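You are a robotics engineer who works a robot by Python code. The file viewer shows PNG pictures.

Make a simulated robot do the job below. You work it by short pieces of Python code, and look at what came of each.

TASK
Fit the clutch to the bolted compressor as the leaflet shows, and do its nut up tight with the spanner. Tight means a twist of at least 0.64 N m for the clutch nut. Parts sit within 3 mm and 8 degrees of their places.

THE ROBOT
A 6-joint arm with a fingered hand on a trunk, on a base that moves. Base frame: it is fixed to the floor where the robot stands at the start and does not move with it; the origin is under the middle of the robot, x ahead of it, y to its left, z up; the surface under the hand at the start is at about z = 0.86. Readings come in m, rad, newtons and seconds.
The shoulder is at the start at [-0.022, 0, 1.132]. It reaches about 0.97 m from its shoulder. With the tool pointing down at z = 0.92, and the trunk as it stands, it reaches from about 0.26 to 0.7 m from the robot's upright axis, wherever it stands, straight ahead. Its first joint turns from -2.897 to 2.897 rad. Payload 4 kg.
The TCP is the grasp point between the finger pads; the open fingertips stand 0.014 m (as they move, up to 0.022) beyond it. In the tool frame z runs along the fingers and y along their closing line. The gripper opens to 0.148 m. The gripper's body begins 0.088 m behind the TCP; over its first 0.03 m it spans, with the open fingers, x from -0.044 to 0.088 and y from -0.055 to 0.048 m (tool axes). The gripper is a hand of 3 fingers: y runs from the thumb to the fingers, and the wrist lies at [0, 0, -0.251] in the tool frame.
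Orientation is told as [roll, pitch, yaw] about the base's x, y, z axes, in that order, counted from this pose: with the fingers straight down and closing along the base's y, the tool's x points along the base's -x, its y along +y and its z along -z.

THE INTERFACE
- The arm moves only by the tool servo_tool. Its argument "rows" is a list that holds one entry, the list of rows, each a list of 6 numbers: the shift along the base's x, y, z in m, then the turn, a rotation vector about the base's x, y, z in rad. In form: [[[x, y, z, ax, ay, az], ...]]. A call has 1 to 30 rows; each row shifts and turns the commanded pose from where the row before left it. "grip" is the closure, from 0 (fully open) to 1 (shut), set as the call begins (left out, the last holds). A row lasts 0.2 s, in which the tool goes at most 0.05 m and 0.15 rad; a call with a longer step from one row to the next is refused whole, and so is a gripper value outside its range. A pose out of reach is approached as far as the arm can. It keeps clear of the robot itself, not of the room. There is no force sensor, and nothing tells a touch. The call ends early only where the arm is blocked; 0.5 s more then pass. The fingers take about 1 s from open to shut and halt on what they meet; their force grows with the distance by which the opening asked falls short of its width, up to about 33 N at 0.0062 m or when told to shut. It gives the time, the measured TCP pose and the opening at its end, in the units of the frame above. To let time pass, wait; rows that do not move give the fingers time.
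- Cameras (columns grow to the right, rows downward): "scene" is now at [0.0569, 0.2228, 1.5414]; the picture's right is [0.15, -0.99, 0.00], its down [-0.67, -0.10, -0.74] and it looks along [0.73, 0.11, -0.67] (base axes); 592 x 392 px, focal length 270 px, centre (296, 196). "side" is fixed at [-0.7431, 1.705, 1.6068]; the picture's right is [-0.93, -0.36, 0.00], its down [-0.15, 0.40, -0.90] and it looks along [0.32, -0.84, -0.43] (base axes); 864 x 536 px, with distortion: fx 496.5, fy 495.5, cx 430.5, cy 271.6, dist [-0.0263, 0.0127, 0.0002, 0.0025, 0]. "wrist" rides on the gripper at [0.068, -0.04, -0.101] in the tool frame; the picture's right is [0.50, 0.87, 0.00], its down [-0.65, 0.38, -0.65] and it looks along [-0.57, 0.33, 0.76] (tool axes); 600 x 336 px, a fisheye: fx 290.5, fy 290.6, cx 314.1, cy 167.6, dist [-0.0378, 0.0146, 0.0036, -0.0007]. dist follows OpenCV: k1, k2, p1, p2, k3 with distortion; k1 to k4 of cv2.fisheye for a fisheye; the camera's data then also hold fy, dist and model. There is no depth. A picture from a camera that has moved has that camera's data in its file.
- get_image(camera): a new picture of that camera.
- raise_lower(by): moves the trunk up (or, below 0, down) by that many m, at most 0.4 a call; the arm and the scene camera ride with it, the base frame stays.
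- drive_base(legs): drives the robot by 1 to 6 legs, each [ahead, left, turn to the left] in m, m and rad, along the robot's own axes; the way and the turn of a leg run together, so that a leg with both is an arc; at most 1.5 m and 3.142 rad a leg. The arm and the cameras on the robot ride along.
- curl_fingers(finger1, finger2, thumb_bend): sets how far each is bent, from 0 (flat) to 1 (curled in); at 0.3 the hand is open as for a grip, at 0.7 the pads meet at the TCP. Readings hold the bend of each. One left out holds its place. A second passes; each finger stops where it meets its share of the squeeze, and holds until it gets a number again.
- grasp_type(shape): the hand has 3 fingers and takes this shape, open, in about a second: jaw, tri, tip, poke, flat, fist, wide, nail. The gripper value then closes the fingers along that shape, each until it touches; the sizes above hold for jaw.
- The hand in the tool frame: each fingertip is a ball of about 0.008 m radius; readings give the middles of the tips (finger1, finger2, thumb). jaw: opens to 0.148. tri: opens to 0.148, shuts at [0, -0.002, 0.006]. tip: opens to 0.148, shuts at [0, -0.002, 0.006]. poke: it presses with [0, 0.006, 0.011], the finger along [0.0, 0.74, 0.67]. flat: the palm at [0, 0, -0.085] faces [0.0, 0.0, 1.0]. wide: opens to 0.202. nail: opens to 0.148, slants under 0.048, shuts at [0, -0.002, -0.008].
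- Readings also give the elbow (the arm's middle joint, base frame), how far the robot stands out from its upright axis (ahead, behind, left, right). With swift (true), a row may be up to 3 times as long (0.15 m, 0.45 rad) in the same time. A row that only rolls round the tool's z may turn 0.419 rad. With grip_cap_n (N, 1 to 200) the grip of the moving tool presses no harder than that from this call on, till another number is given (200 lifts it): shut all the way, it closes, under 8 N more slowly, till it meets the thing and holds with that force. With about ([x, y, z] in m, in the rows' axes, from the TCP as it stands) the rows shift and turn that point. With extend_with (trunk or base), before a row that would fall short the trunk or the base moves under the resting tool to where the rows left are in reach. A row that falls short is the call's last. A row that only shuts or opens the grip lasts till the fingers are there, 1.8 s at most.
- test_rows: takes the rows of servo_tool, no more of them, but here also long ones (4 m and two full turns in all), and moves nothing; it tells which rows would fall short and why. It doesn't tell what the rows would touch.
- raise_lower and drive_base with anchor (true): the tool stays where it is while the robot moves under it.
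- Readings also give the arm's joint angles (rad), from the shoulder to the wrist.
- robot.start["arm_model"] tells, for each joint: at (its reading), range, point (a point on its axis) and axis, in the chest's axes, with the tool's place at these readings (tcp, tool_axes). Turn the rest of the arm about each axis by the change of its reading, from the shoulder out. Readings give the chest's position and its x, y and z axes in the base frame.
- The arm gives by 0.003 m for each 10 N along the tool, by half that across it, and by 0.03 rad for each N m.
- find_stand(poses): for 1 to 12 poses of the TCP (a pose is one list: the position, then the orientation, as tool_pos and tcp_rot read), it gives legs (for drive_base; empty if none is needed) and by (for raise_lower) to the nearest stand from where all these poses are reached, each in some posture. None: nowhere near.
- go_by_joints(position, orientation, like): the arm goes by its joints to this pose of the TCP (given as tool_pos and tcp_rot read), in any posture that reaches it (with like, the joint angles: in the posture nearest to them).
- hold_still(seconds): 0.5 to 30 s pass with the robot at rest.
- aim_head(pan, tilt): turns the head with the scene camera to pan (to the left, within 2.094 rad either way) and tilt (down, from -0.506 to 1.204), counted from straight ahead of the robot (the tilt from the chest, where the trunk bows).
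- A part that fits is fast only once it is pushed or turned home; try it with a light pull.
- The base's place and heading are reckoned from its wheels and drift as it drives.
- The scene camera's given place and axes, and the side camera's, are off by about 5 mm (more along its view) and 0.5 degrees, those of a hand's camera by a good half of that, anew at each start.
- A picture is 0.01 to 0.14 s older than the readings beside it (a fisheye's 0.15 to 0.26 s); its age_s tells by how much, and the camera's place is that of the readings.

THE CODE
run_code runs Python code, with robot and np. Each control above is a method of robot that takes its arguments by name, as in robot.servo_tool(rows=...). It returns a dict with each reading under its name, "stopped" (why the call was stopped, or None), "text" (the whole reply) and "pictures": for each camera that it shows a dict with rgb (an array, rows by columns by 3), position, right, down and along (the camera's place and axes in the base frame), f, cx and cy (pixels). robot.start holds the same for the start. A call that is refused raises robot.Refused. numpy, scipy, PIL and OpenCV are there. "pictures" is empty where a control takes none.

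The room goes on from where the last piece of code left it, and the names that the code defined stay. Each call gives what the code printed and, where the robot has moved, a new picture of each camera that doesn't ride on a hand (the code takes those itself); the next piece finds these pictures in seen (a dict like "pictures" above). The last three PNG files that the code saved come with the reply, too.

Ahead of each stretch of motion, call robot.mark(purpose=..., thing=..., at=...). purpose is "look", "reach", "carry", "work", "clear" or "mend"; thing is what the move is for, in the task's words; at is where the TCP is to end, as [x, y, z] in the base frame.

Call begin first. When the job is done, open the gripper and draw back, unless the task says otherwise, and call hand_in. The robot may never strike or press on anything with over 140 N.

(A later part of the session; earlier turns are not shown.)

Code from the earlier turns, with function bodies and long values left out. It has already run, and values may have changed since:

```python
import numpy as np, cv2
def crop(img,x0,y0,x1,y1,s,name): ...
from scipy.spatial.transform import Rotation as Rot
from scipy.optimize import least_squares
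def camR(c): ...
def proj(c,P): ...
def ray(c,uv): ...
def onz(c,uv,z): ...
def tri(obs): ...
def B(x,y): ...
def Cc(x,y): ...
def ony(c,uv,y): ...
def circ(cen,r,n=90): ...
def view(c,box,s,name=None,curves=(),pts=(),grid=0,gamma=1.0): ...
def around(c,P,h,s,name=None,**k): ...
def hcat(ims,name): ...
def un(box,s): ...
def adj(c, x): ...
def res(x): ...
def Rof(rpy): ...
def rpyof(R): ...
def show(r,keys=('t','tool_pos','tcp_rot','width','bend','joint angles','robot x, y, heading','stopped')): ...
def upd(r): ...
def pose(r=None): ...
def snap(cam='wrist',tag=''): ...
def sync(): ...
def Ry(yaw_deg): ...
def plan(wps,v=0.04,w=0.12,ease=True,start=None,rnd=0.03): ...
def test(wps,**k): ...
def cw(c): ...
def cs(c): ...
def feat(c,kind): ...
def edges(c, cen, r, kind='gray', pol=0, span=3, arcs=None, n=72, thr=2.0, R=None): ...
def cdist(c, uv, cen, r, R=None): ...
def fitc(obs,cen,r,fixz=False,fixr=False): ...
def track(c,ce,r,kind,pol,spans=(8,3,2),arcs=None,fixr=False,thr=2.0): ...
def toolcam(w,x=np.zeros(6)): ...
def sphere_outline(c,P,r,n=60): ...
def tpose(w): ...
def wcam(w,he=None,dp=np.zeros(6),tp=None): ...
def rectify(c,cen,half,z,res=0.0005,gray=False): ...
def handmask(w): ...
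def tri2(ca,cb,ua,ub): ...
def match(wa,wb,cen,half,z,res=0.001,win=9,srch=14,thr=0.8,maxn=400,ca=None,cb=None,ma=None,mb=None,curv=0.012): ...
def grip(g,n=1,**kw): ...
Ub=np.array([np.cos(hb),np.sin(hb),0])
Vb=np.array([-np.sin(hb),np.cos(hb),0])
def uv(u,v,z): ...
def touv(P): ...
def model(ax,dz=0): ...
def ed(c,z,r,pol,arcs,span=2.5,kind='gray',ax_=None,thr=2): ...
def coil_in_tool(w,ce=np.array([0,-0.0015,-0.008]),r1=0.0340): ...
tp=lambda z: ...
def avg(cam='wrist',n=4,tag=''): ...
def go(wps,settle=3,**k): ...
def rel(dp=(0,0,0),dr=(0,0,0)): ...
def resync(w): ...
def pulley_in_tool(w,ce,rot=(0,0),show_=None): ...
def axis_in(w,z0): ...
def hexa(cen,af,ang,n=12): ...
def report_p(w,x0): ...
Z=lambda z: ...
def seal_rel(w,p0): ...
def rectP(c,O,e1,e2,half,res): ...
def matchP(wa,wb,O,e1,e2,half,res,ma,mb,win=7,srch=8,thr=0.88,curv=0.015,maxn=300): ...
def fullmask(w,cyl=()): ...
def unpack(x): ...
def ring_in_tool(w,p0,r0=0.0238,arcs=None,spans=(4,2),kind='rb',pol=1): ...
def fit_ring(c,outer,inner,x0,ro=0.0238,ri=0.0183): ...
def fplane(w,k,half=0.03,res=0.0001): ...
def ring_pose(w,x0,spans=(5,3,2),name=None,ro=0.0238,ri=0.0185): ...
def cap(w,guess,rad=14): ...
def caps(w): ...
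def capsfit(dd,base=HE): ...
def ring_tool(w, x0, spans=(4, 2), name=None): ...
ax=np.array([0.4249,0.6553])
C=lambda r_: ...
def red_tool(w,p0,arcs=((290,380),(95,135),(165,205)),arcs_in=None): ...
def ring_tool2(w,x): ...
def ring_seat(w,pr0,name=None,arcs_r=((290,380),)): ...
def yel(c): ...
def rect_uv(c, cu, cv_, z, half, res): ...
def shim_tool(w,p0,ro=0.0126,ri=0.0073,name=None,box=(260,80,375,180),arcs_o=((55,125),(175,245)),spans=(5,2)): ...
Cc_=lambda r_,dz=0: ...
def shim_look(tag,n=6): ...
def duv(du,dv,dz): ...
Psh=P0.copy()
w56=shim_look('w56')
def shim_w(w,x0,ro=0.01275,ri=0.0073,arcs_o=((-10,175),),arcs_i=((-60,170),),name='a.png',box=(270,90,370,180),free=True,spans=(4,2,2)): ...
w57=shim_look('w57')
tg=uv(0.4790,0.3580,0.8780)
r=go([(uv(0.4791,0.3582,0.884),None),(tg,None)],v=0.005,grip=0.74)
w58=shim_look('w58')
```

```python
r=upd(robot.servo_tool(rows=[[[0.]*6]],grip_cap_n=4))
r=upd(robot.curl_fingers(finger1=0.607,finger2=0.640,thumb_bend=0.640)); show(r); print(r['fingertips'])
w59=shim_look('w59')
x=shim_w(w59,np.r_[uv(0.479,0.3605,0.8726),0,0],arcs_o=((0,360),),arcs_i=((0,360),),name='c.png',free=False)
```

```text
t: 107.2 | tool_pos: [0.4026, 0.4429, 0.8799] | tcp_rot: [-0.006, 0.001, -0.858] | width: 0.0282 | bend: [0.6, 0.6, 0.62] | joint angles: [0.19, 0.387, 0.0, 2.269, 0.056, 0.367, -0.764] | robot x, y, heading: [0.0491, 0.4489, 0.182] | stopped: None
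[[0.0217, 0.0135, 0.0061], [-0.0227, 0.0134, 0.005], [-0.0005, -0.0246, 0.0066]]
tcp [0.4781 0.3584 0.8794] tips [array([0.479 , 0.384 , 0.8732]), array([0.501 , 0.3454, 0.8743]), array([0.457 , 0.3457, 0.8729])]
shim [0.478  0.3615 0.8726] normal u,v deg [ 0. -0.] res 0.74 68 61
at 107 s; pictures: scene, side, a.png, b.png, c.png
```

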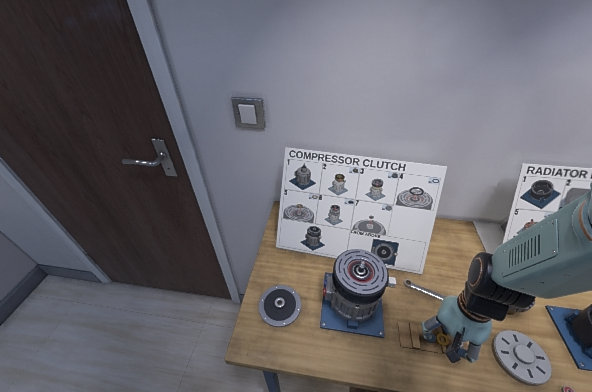

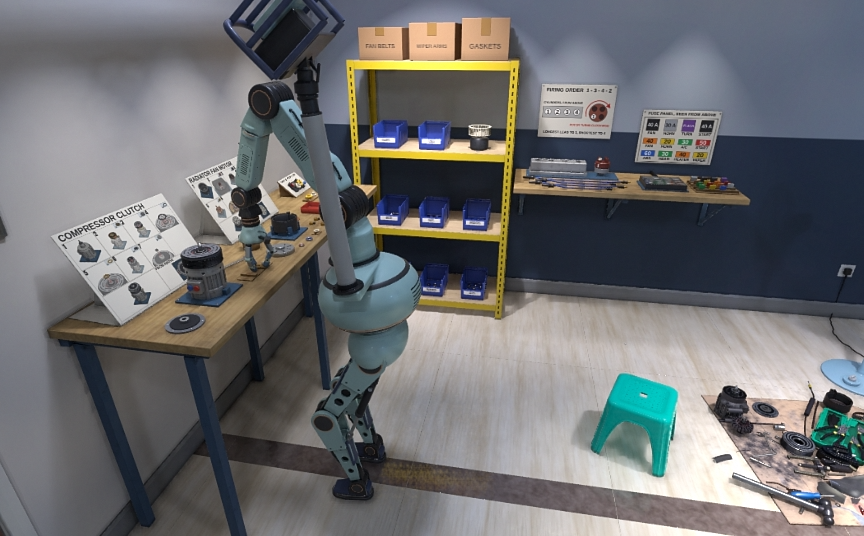

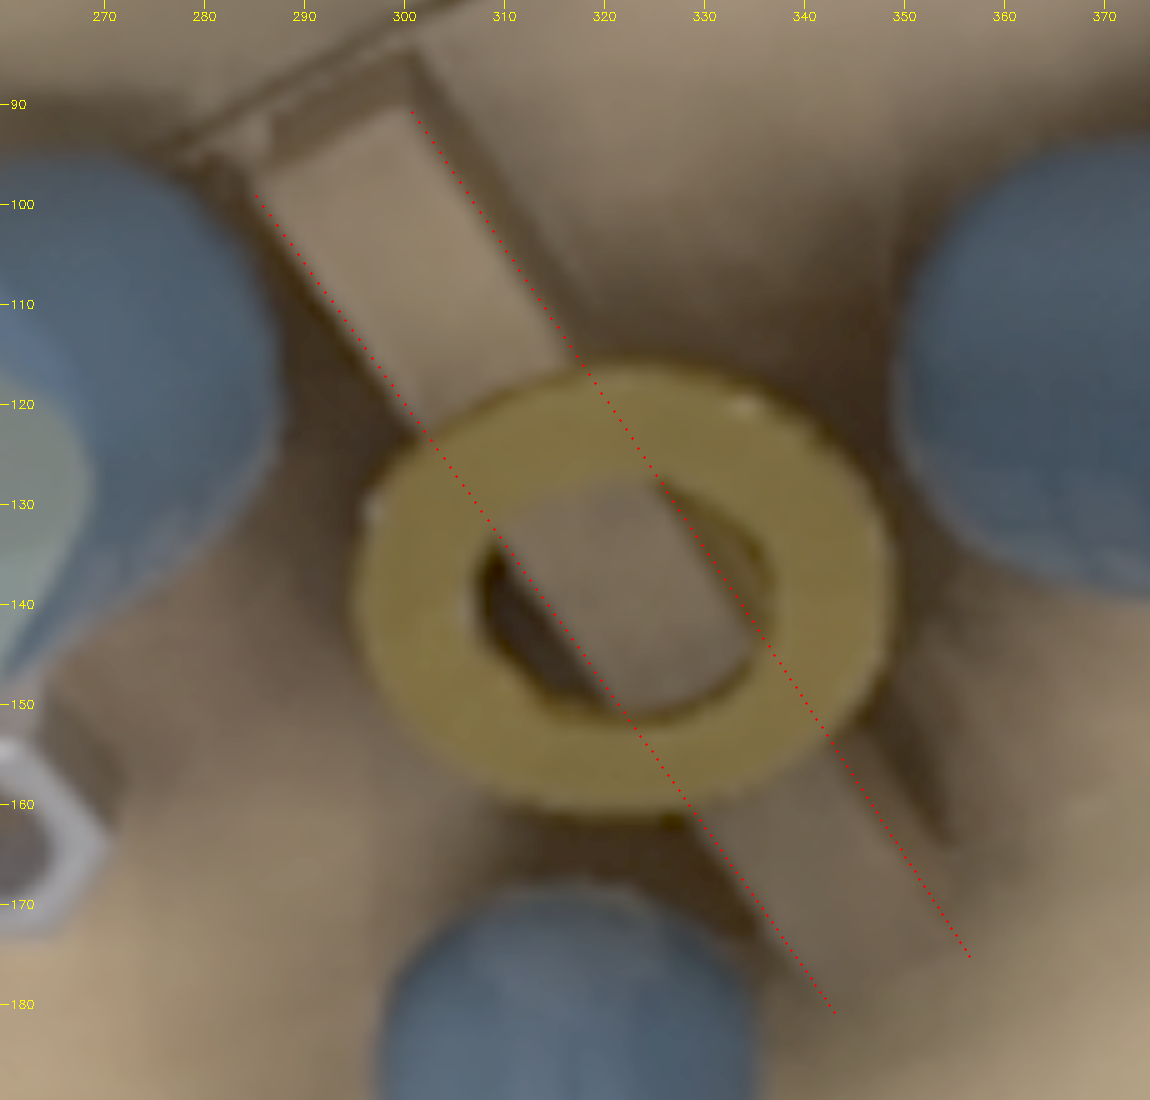

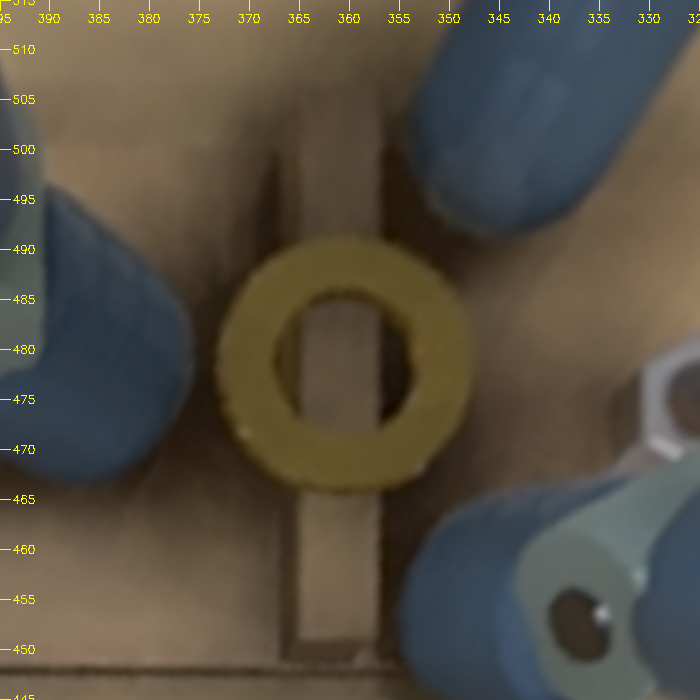

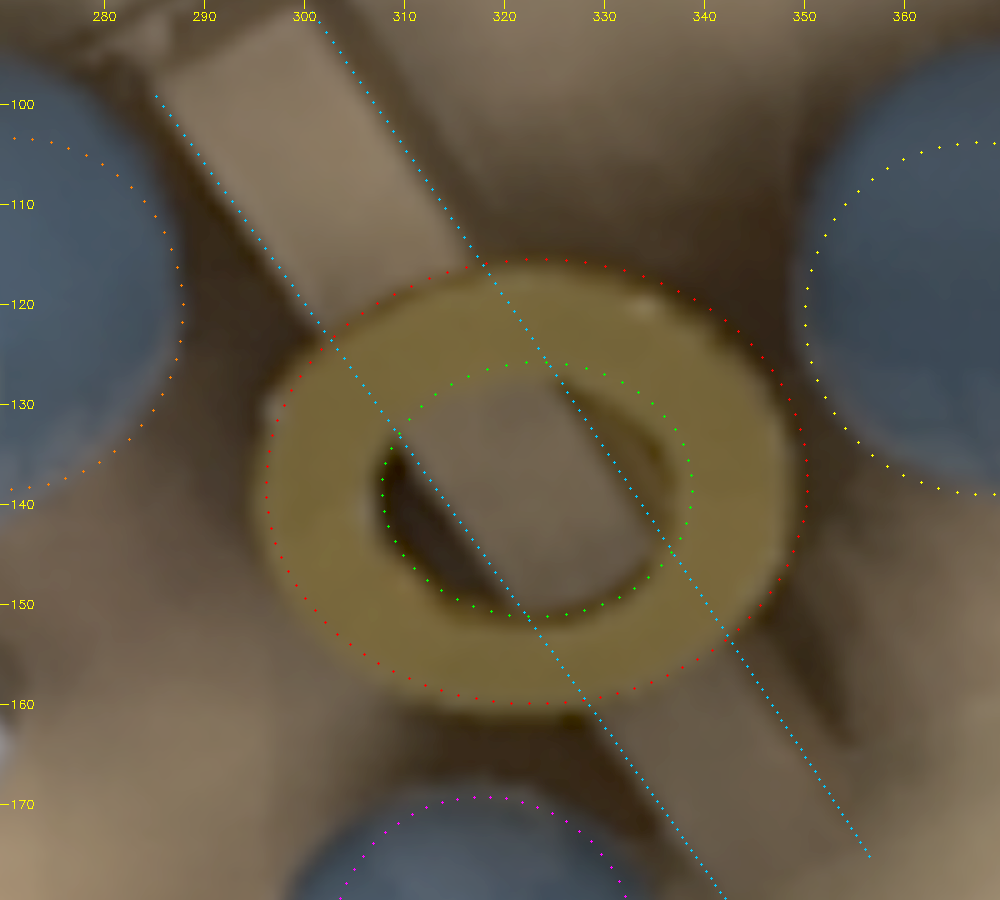

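```python
r=upd(robot.hold_still(seconds=1.0)); show(r); print(r['fingertips']); print(r['text'])
```

```text
t: 108.2 | tool_pos: [0.4027, 0.443, 0.8799] | tcp_rot: [-0.008, 0.0, -0.861] | width: 0.0282 | bend: [0.6, 0.6, 0.62] | joint angles: [0.19, 0.389, 0.0, 2.269, 0.054, 0.367, -0.763] | robot x, y, heading: [0.0491, 0.449, 0.182] | stopped: None
[[0.0217, 0.0135, 0.0061], [-0.0227, 0.0134, 0.005], [-0.0005, -0.0246, 0.0066]]
t: 108.2
tool_pos: [0.4027, 0.443, 0.8799]
tcp_rot: [-0.008, 0.0, -0.861]
width: 0.0282
shape: fingers
bend: [0.6, 0.6, 0.62]
fingertips: [[0.0217, 0.0135, 0.0061], [-0.0227, 0.0134, 0.005], [-0.0005, -0.0246, 0.0066]]
joint angles: [0.19, 0.389, 0.0, 2.269, 0.054, 0.367, -0.763]
elbow: [0.2463, 0.4495, 1.436]
trunk travel left (down, up): [-0.281, 0.036]
robot x, y, heading: [0.0491, 0.449, 0.182]
stands out: [0.406, 0.273, 0.331, 0.26]
chest position: [0.0002, 0.4376, 1.1359]
chest axes: [[0.9751, 0.1831, -0.1248], [-0.1845, 0.9828, 0.0], [0.1226, 0.023, 0.9922]]
head pan, tilt: [0.148, 0.738]
at 108 s; pictures: scene, side
```

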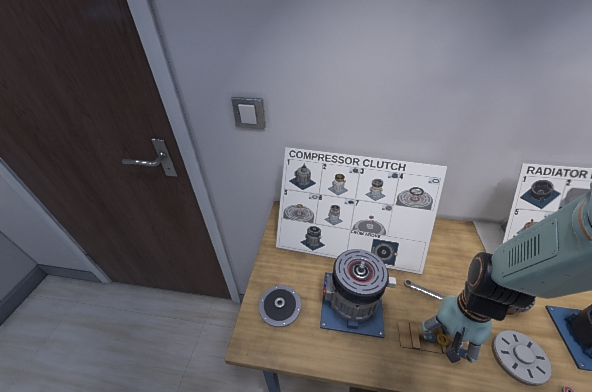

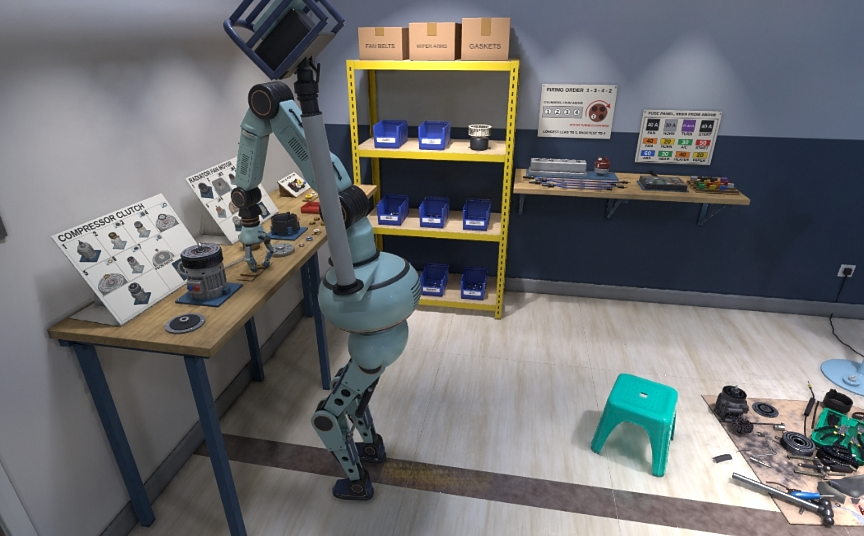

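```python
tg=uv(0.4790,0.3568,0.8797)
robot.mark(purpose='reach',thing='shim',at=list(map(float,tg)))
r=go([(tg,None)],v=0.002,settle=5)
print(r['fingertips'])
w60=shim_look('w60')
x=shim_w(w60,np.r_[uv(0.479,0.3605,0.8726),0,0],arcs_o=((0,360),),arcs_i=((0,360),),name='c.png',free=False)
```

```text
t: 109.7 | tool_pos: [0.4034, 0.44, 0.8804] | tcp_rot: [-0.001, -0.001, -0.86] | width: 0.028 | bend: [0.6, 0.6, 0.62] | joint angles: [0.194, 0.387, 0.0, 2.269, 0.063, 0.365, -0.777] | robot x, y, heading: [0.0491, 0.449, 0.182] | stopped: None
   err mm [-0.  -0.4  0.7] rot mrad [-0. -2. -1.]
[[0.0217, 0.0135, 0.0061], [-0.0227, 0.0134, 0.005], [-0.0005, -0.0246, 0.0066]]
tcp [0.4791 0.3568 0.8803] tips [array([0.4799, 0.3824, 0.8741]), array([0.502 , 0.3438, 0.8752]), array([0.458 , 0.3441, 0.8737])]
shim [0.4789 0.3608 0.8727] normal u,v deg [ 0. -0.] res 0.47 62 63
at 110 s; pictures: scene, side, a.png, b.png, c.png
```

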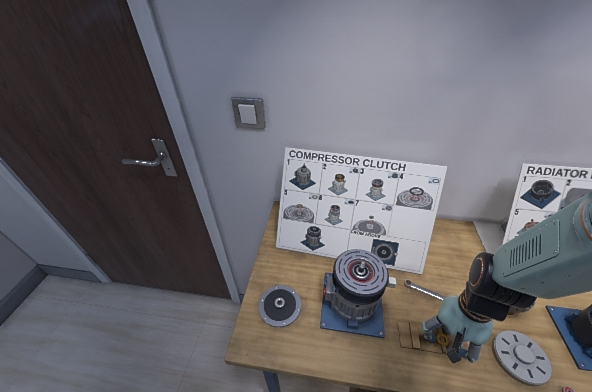

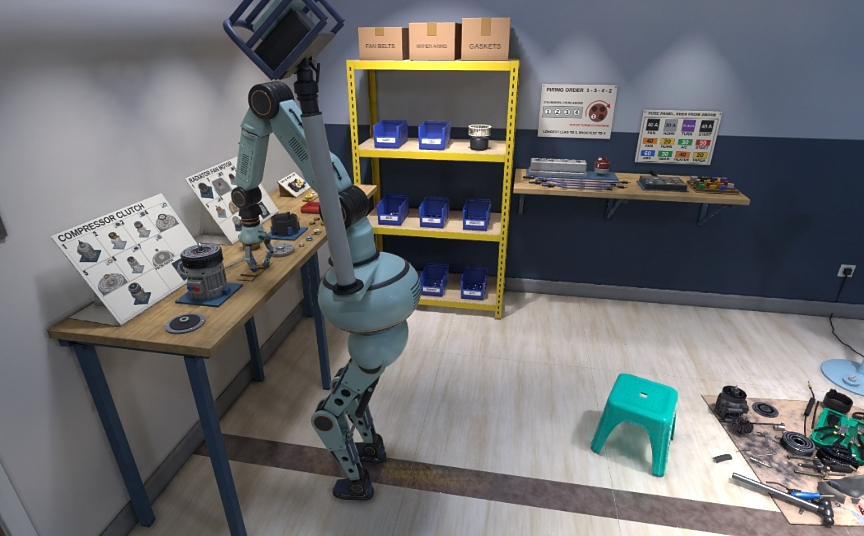

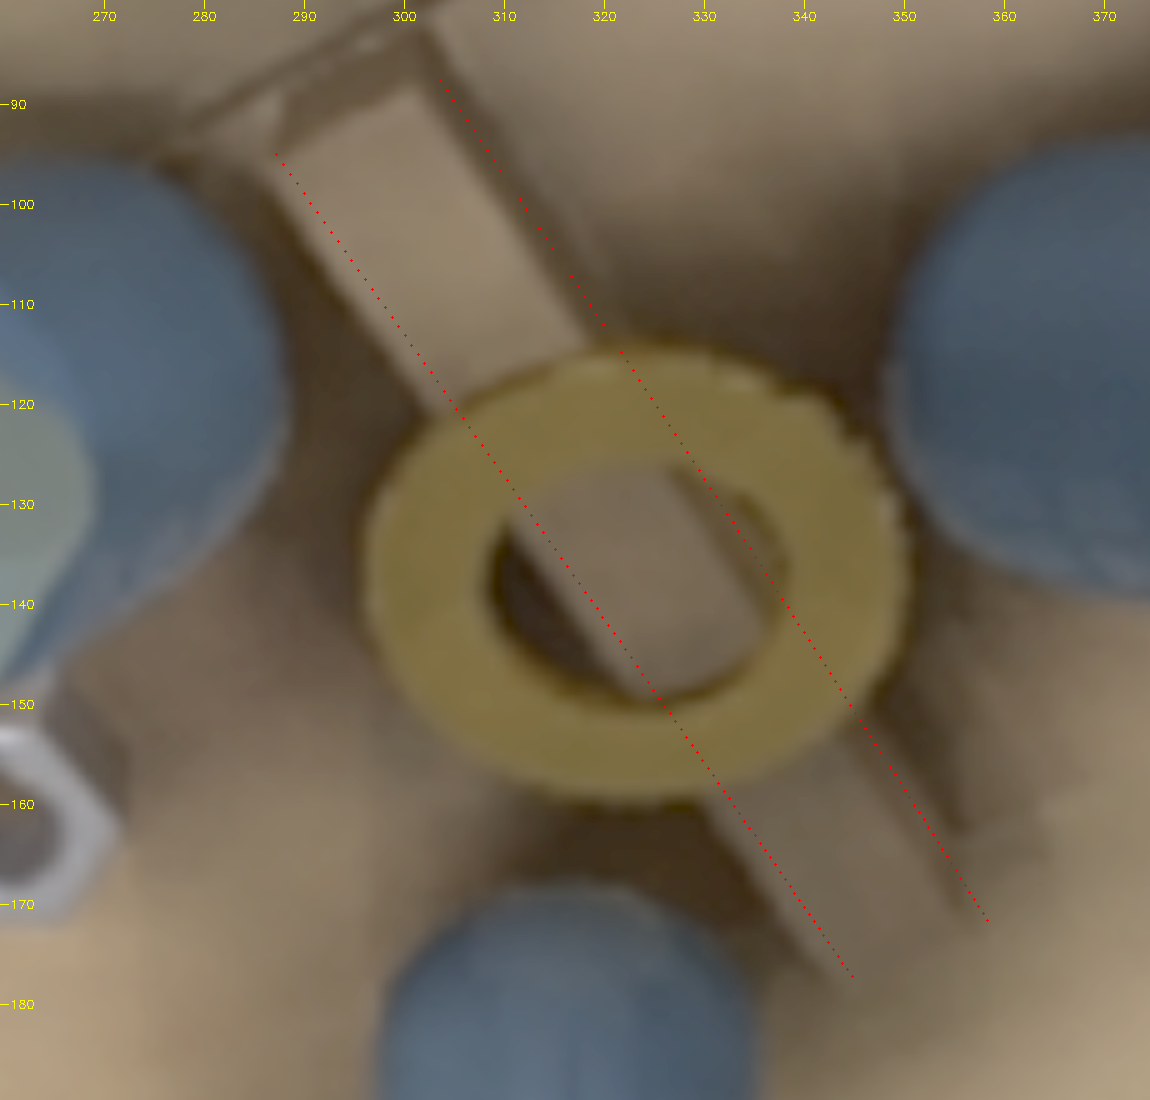

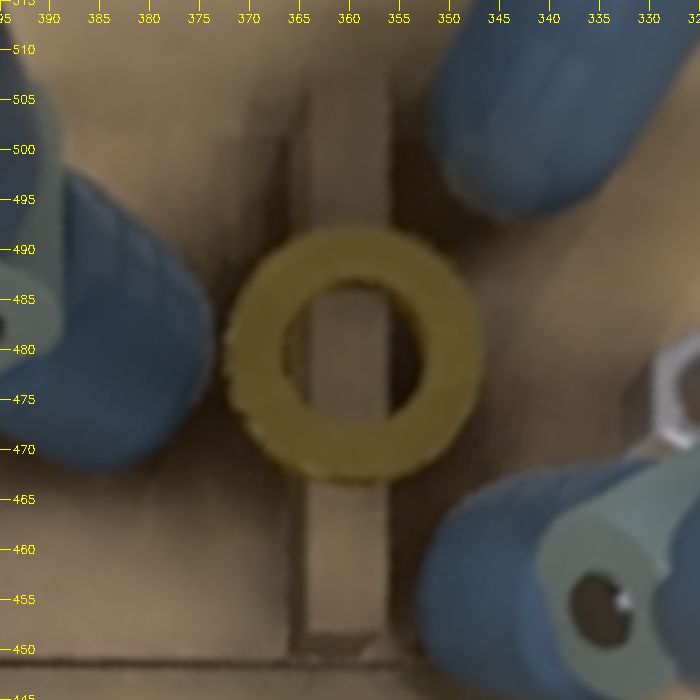

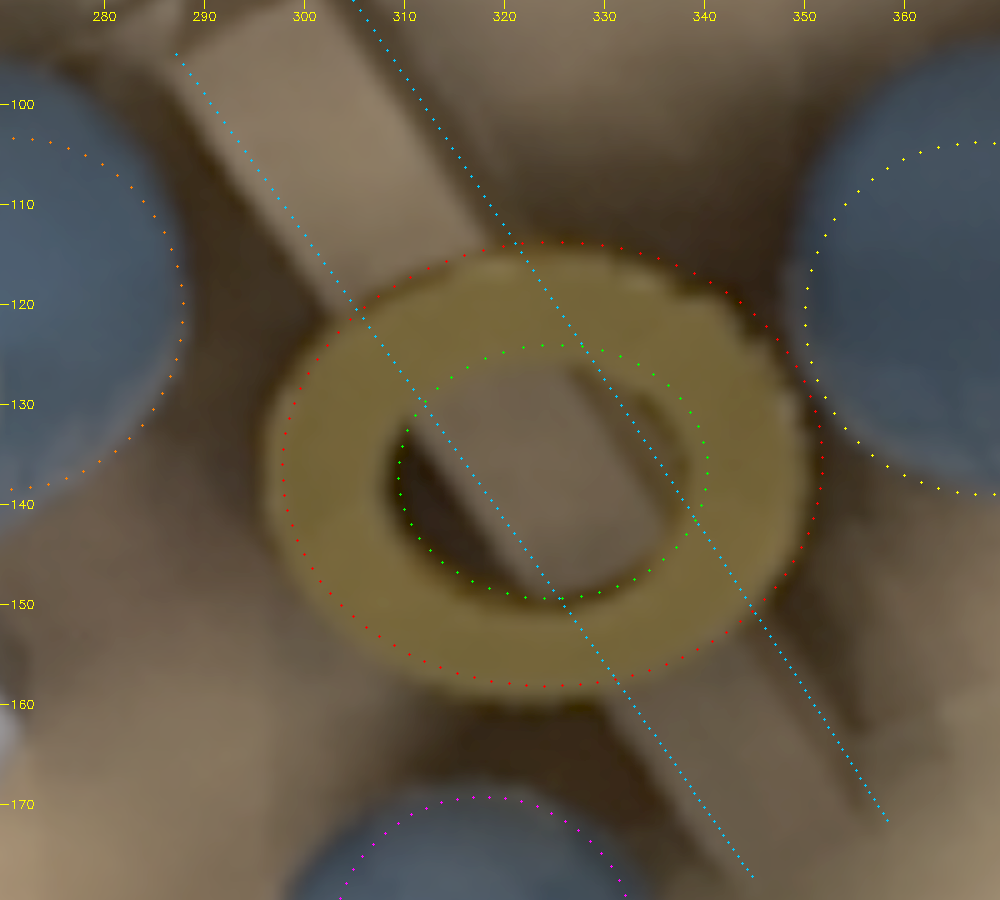

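```python
r=upd(robot.curl_fingers(finger2=0.638,thumb_bend=0.638)); show(r); print(r['fingertips'])
w61=shim_look('w61')
x=shim_w(w61,np.r_[uv(0.479,0.3605,0.8726),0,0],arcs_o=((0,360),),arcs_i=((0,360),),name='c.png',free=False)
```

```text
t: 110.6 | tool_pos: [0.4034, 0.44, 0.8804] | tcp_rot: [-0.001, -0.001, -0.86] | width: 0.0249 | bend: [0.6, 0.62, 0.63] | joint angles: [0.194, 0.387, 0.0, 2.269, 0.063, 0.363, -0.777] | robot x, y, heading: [0.0491, 0.449, 0.182] | stopped: None
[[0.0217, 0.0135, 0.0061], [-0.0187, 0.0116, 0.0053], [0.0, -0.0201, 0.0051]]
tcp [0.4791 0.3568 0.8803] tips [array([0.48  , 0.3824, 0.8741]), array([0.4984, 0.3464, 0.8749]), array([0.4616, 0.3468, 0.8752])]
shim [0.4789 0.3607 0.8727] normal u,v deg [ 0. -0.] res 0.53 62 64
at 111 s; pictures: scene, side, a.png, b.png, c.png
```

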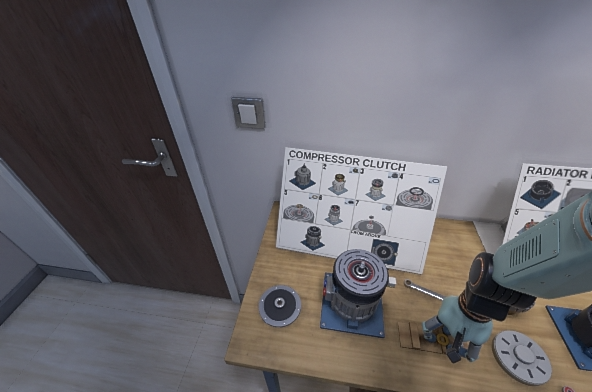

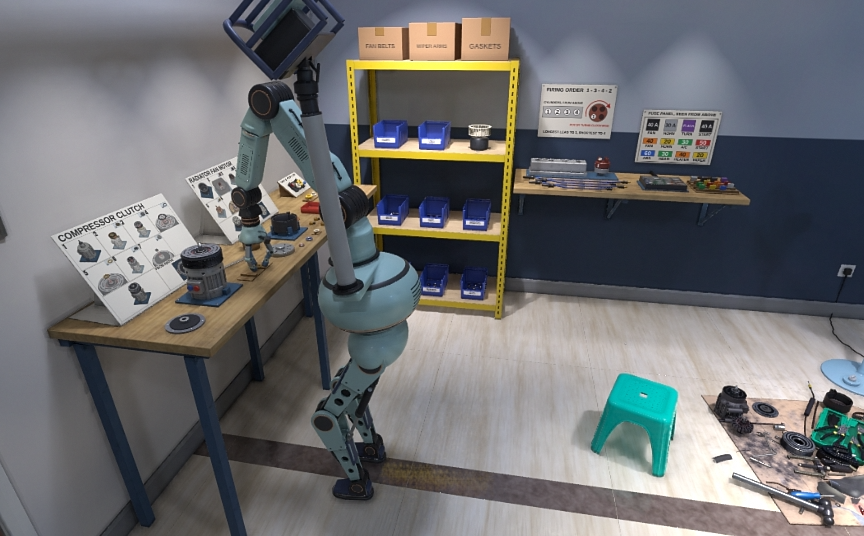

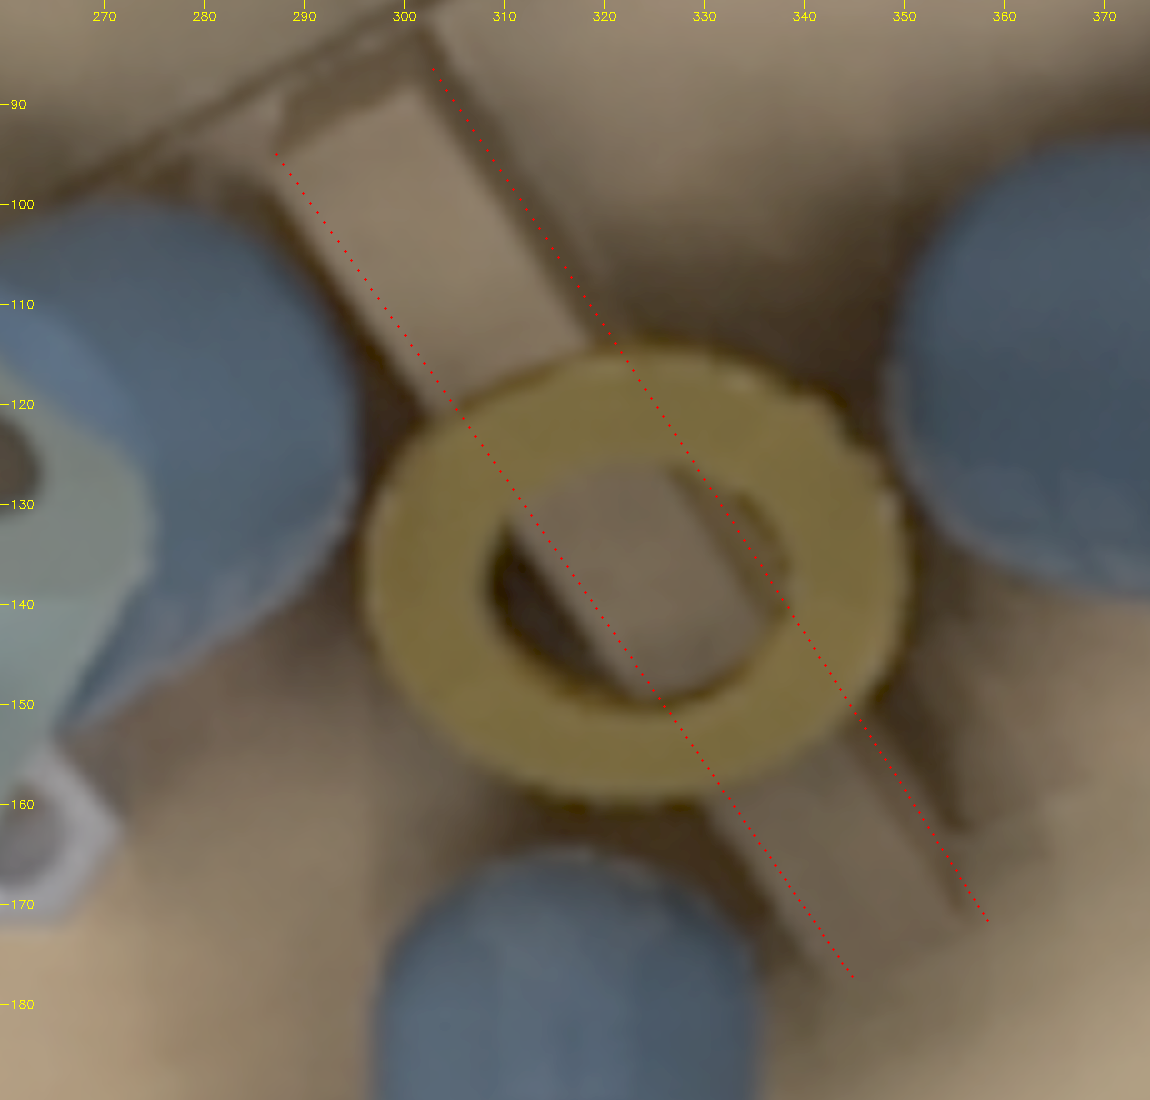

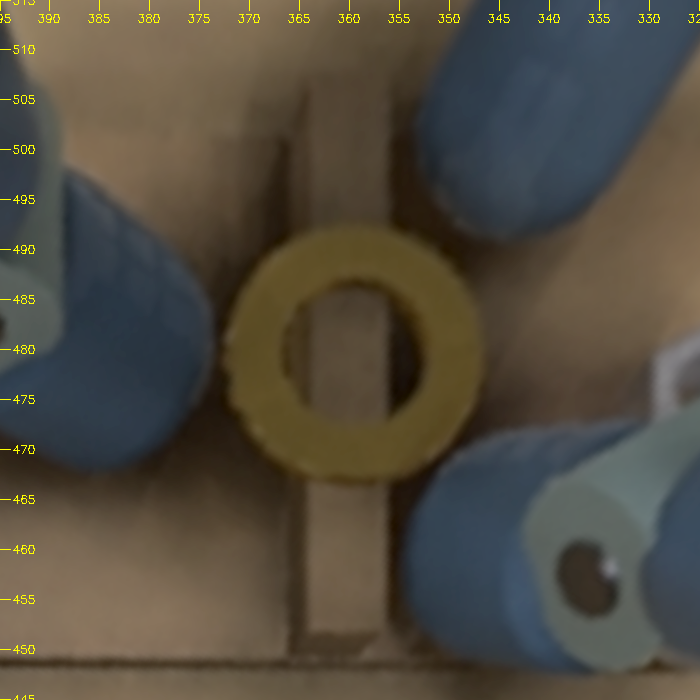

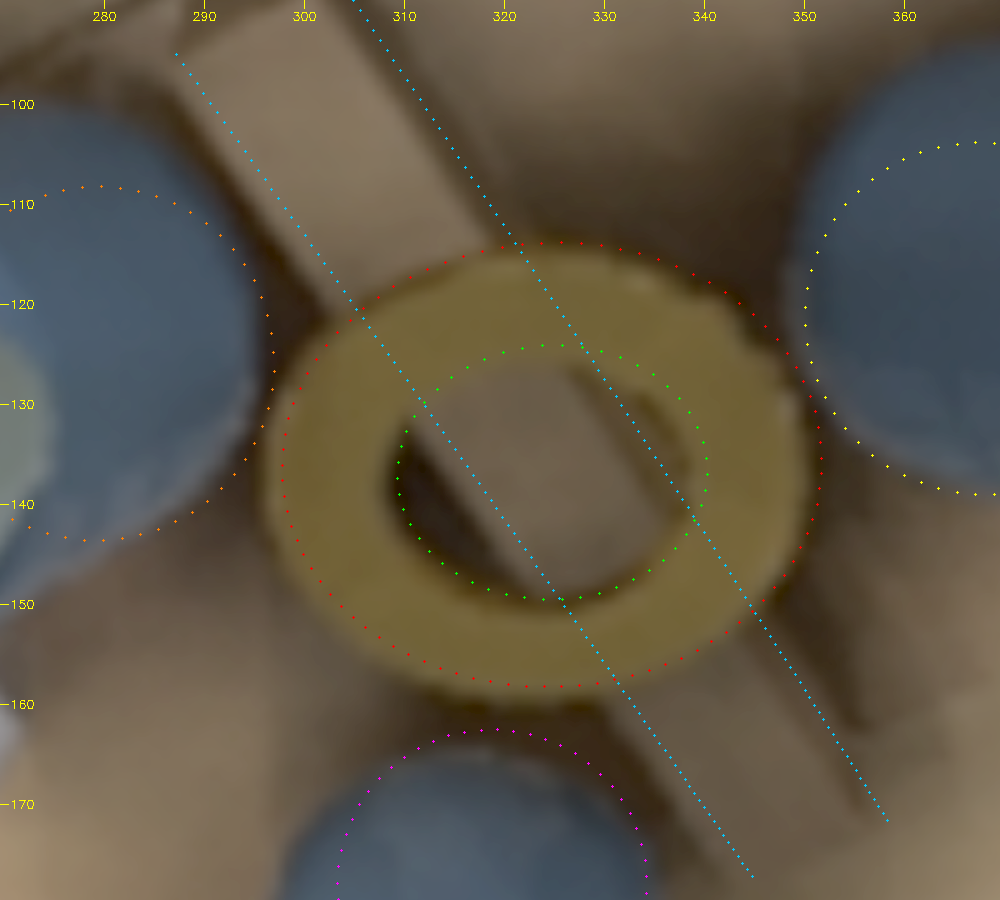

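```python
r=upd(robot.servo_tool(rows=[[[0.]*6]],grip_cap_n=8)); print(r['fingertips'])
r=upd(robot.curl_fingers(finger1=0.620,finger2=0.647,thumb_bend=0.644)); show(r); print(r['fingertips'])
w62=shim_look('w62')
x=shim_w(w62,np.r_[uv(0.479,0.3605,0.8726),0,0],arcs_o=((0,360),),arcs_i=((0,360),),name='c.png',free=True)
```

```text
[[0.0217, 0.0135, 0.0061], [-0.0187, 0.0116, 0.0053], [0.0, -0.0201, 0.0051]]
t: 111.8 | tool_pos: [0.4034, 0.44, 0.8804] | tcp_rot: [-0.001, -0.001, -0.86] | width: 0.0217 | bend: [0.62, 0.64, 0.64] | joint angles: [0.194, 0.387, 0.0, 2.269, 0.063, 0.363, -0.777] | robot x, y, heading: [0.0491, 0.449, 0.182] | stopped: None
[[0.0199, 0.0116, 0.0064], [-0.017, 0.0105, 0.0062], [-0.0004, -0.0188, 0.0059]]
tcp [0.4791 0.3568 0.8803] tips [array([0.4792, 0.3799, 0.8738]), array([0.4966, 0.3473, 0.874 ]), array([0.463 , 0.3471, 0.8744])]
shim [0.4791 0.3595 0.8726] normal u,v deg [-0.4  6.7] res 0.89 69 58
at 112 s; pictures: scene, side, a.png, b.png, c.png
```

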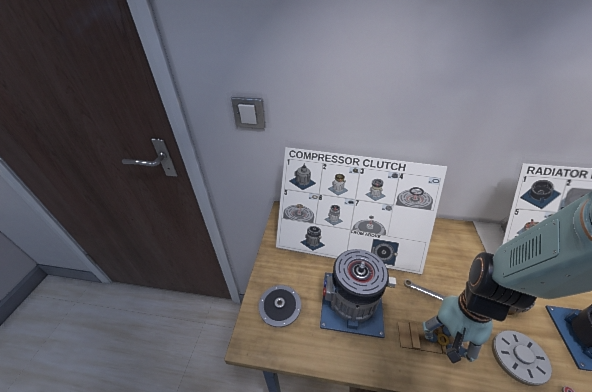

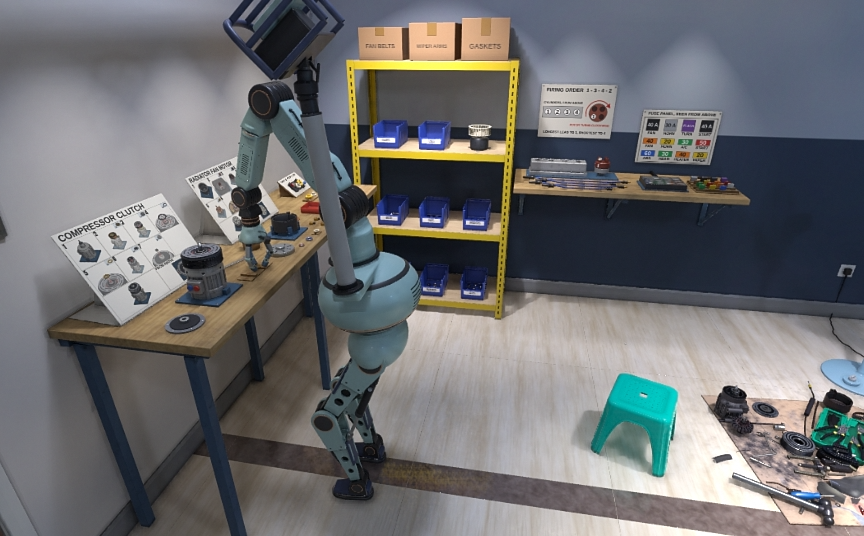

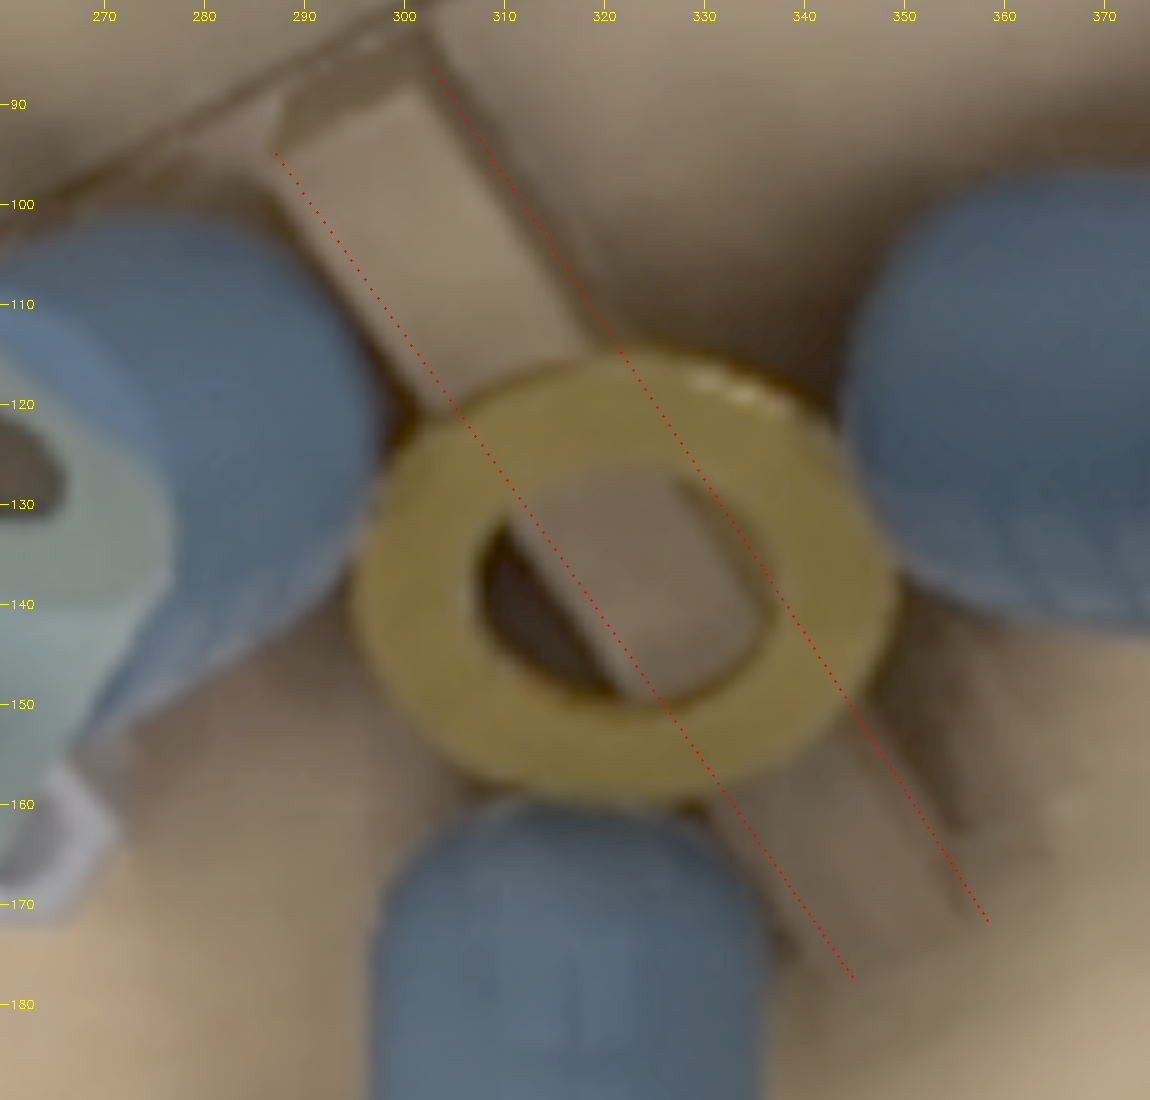

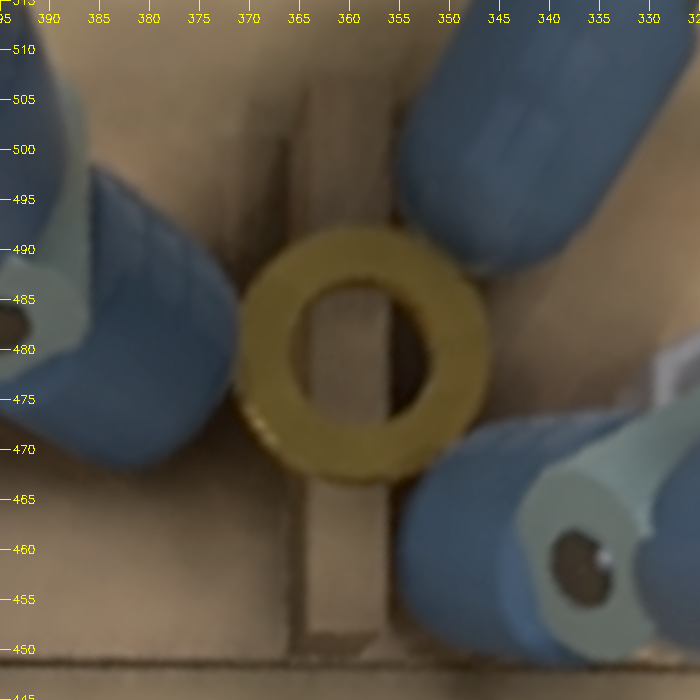

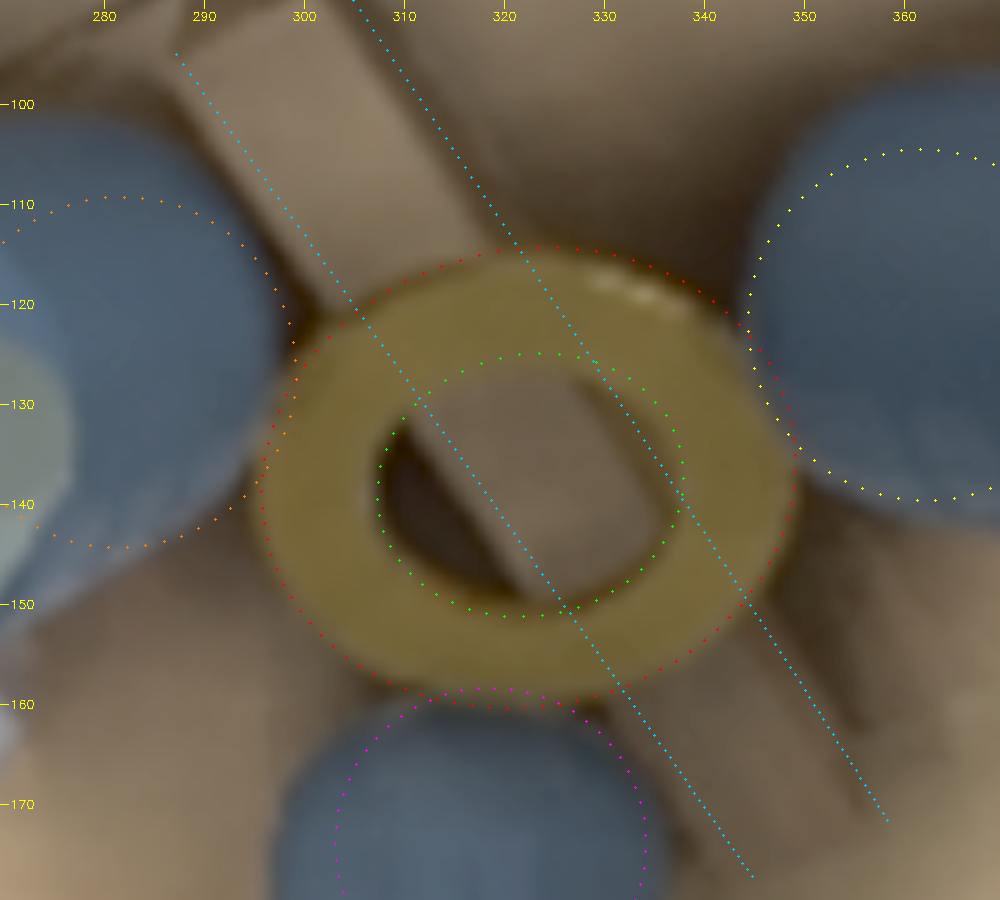

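```python
r=upd(robot.servo_tool(rows=[[[0.]*6]],grip_cap_n=5))
r=upd(robot.curl_fingers(finger1=0.629,finger2=0.654,thumb_bend=0.652)); show(r); print(r['fingertips'])
w63=avg(n=4,tag='w63'); c=wcam(w63); view(c,(270,90,370,180),7,'a.png',gamma=0.6)
robot.mark(purpose='carry',thing='shim',at=[float(ax[0]),float(ax[1]),1.03])
r=go([rel((0,0,0.004)),rel((0,0,0.02))],v=0.006); print(r['fingertips'])
w64=avg(n=6,tag='w64'); c=wcam(w64); view(c,(270,90,370,180),7,'b.png',gamma=0.6)
p=shim_tool(w64,(0.002,0.0012,0.0075),name='c.png')
```

```text
t: 113.5 | tool_pos: [0.4034, 0.44, 0.8804] | tcp_rot: [-0.001, -0.001, -0.86] | width: 0.0202 | bend: [0.61, 0.65, 0.66] | joint angles: [0.194, 0.387, 0.0, 2.269, 0.063, 0.365, -0.777] | robot x, y, heading: [0.0491, 0.449, 0.182] | stopped: None
[[0.0199, 0.0116, 0.0064], [-0.014, 0.0089, 0.0065], [0.0, -0.017, 0.0056]]
t: 115.2 | tool_pos: [0.4038, 0.442, 0.9005] | tcp_rot: [-0.001, -0.001, -0.86] | width: 0.0202 | bend: [0.63, 0.65, 0.63] | joint angles: [0.195, 0.335, 0.0, 2.269, 0.056, 0.417, -0.77] | robot x, y, heading: [0.0491, 0.449, 0.182] | stopped: None
   err mm [0.4 1.6 0.8] rot mrad [-0. -2. -1.]
[[0.0199, 0.0106, 0.0059], [-0.0149, 0.007, 0.005], [-0.0006, -0.0184, 0.0052]]
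shim in tool [-0.0019  0.0031  0.0123] 0.2978128377295714 30 39
at 115 s; pictures: scene, side, a.png, b.png, c.png
```

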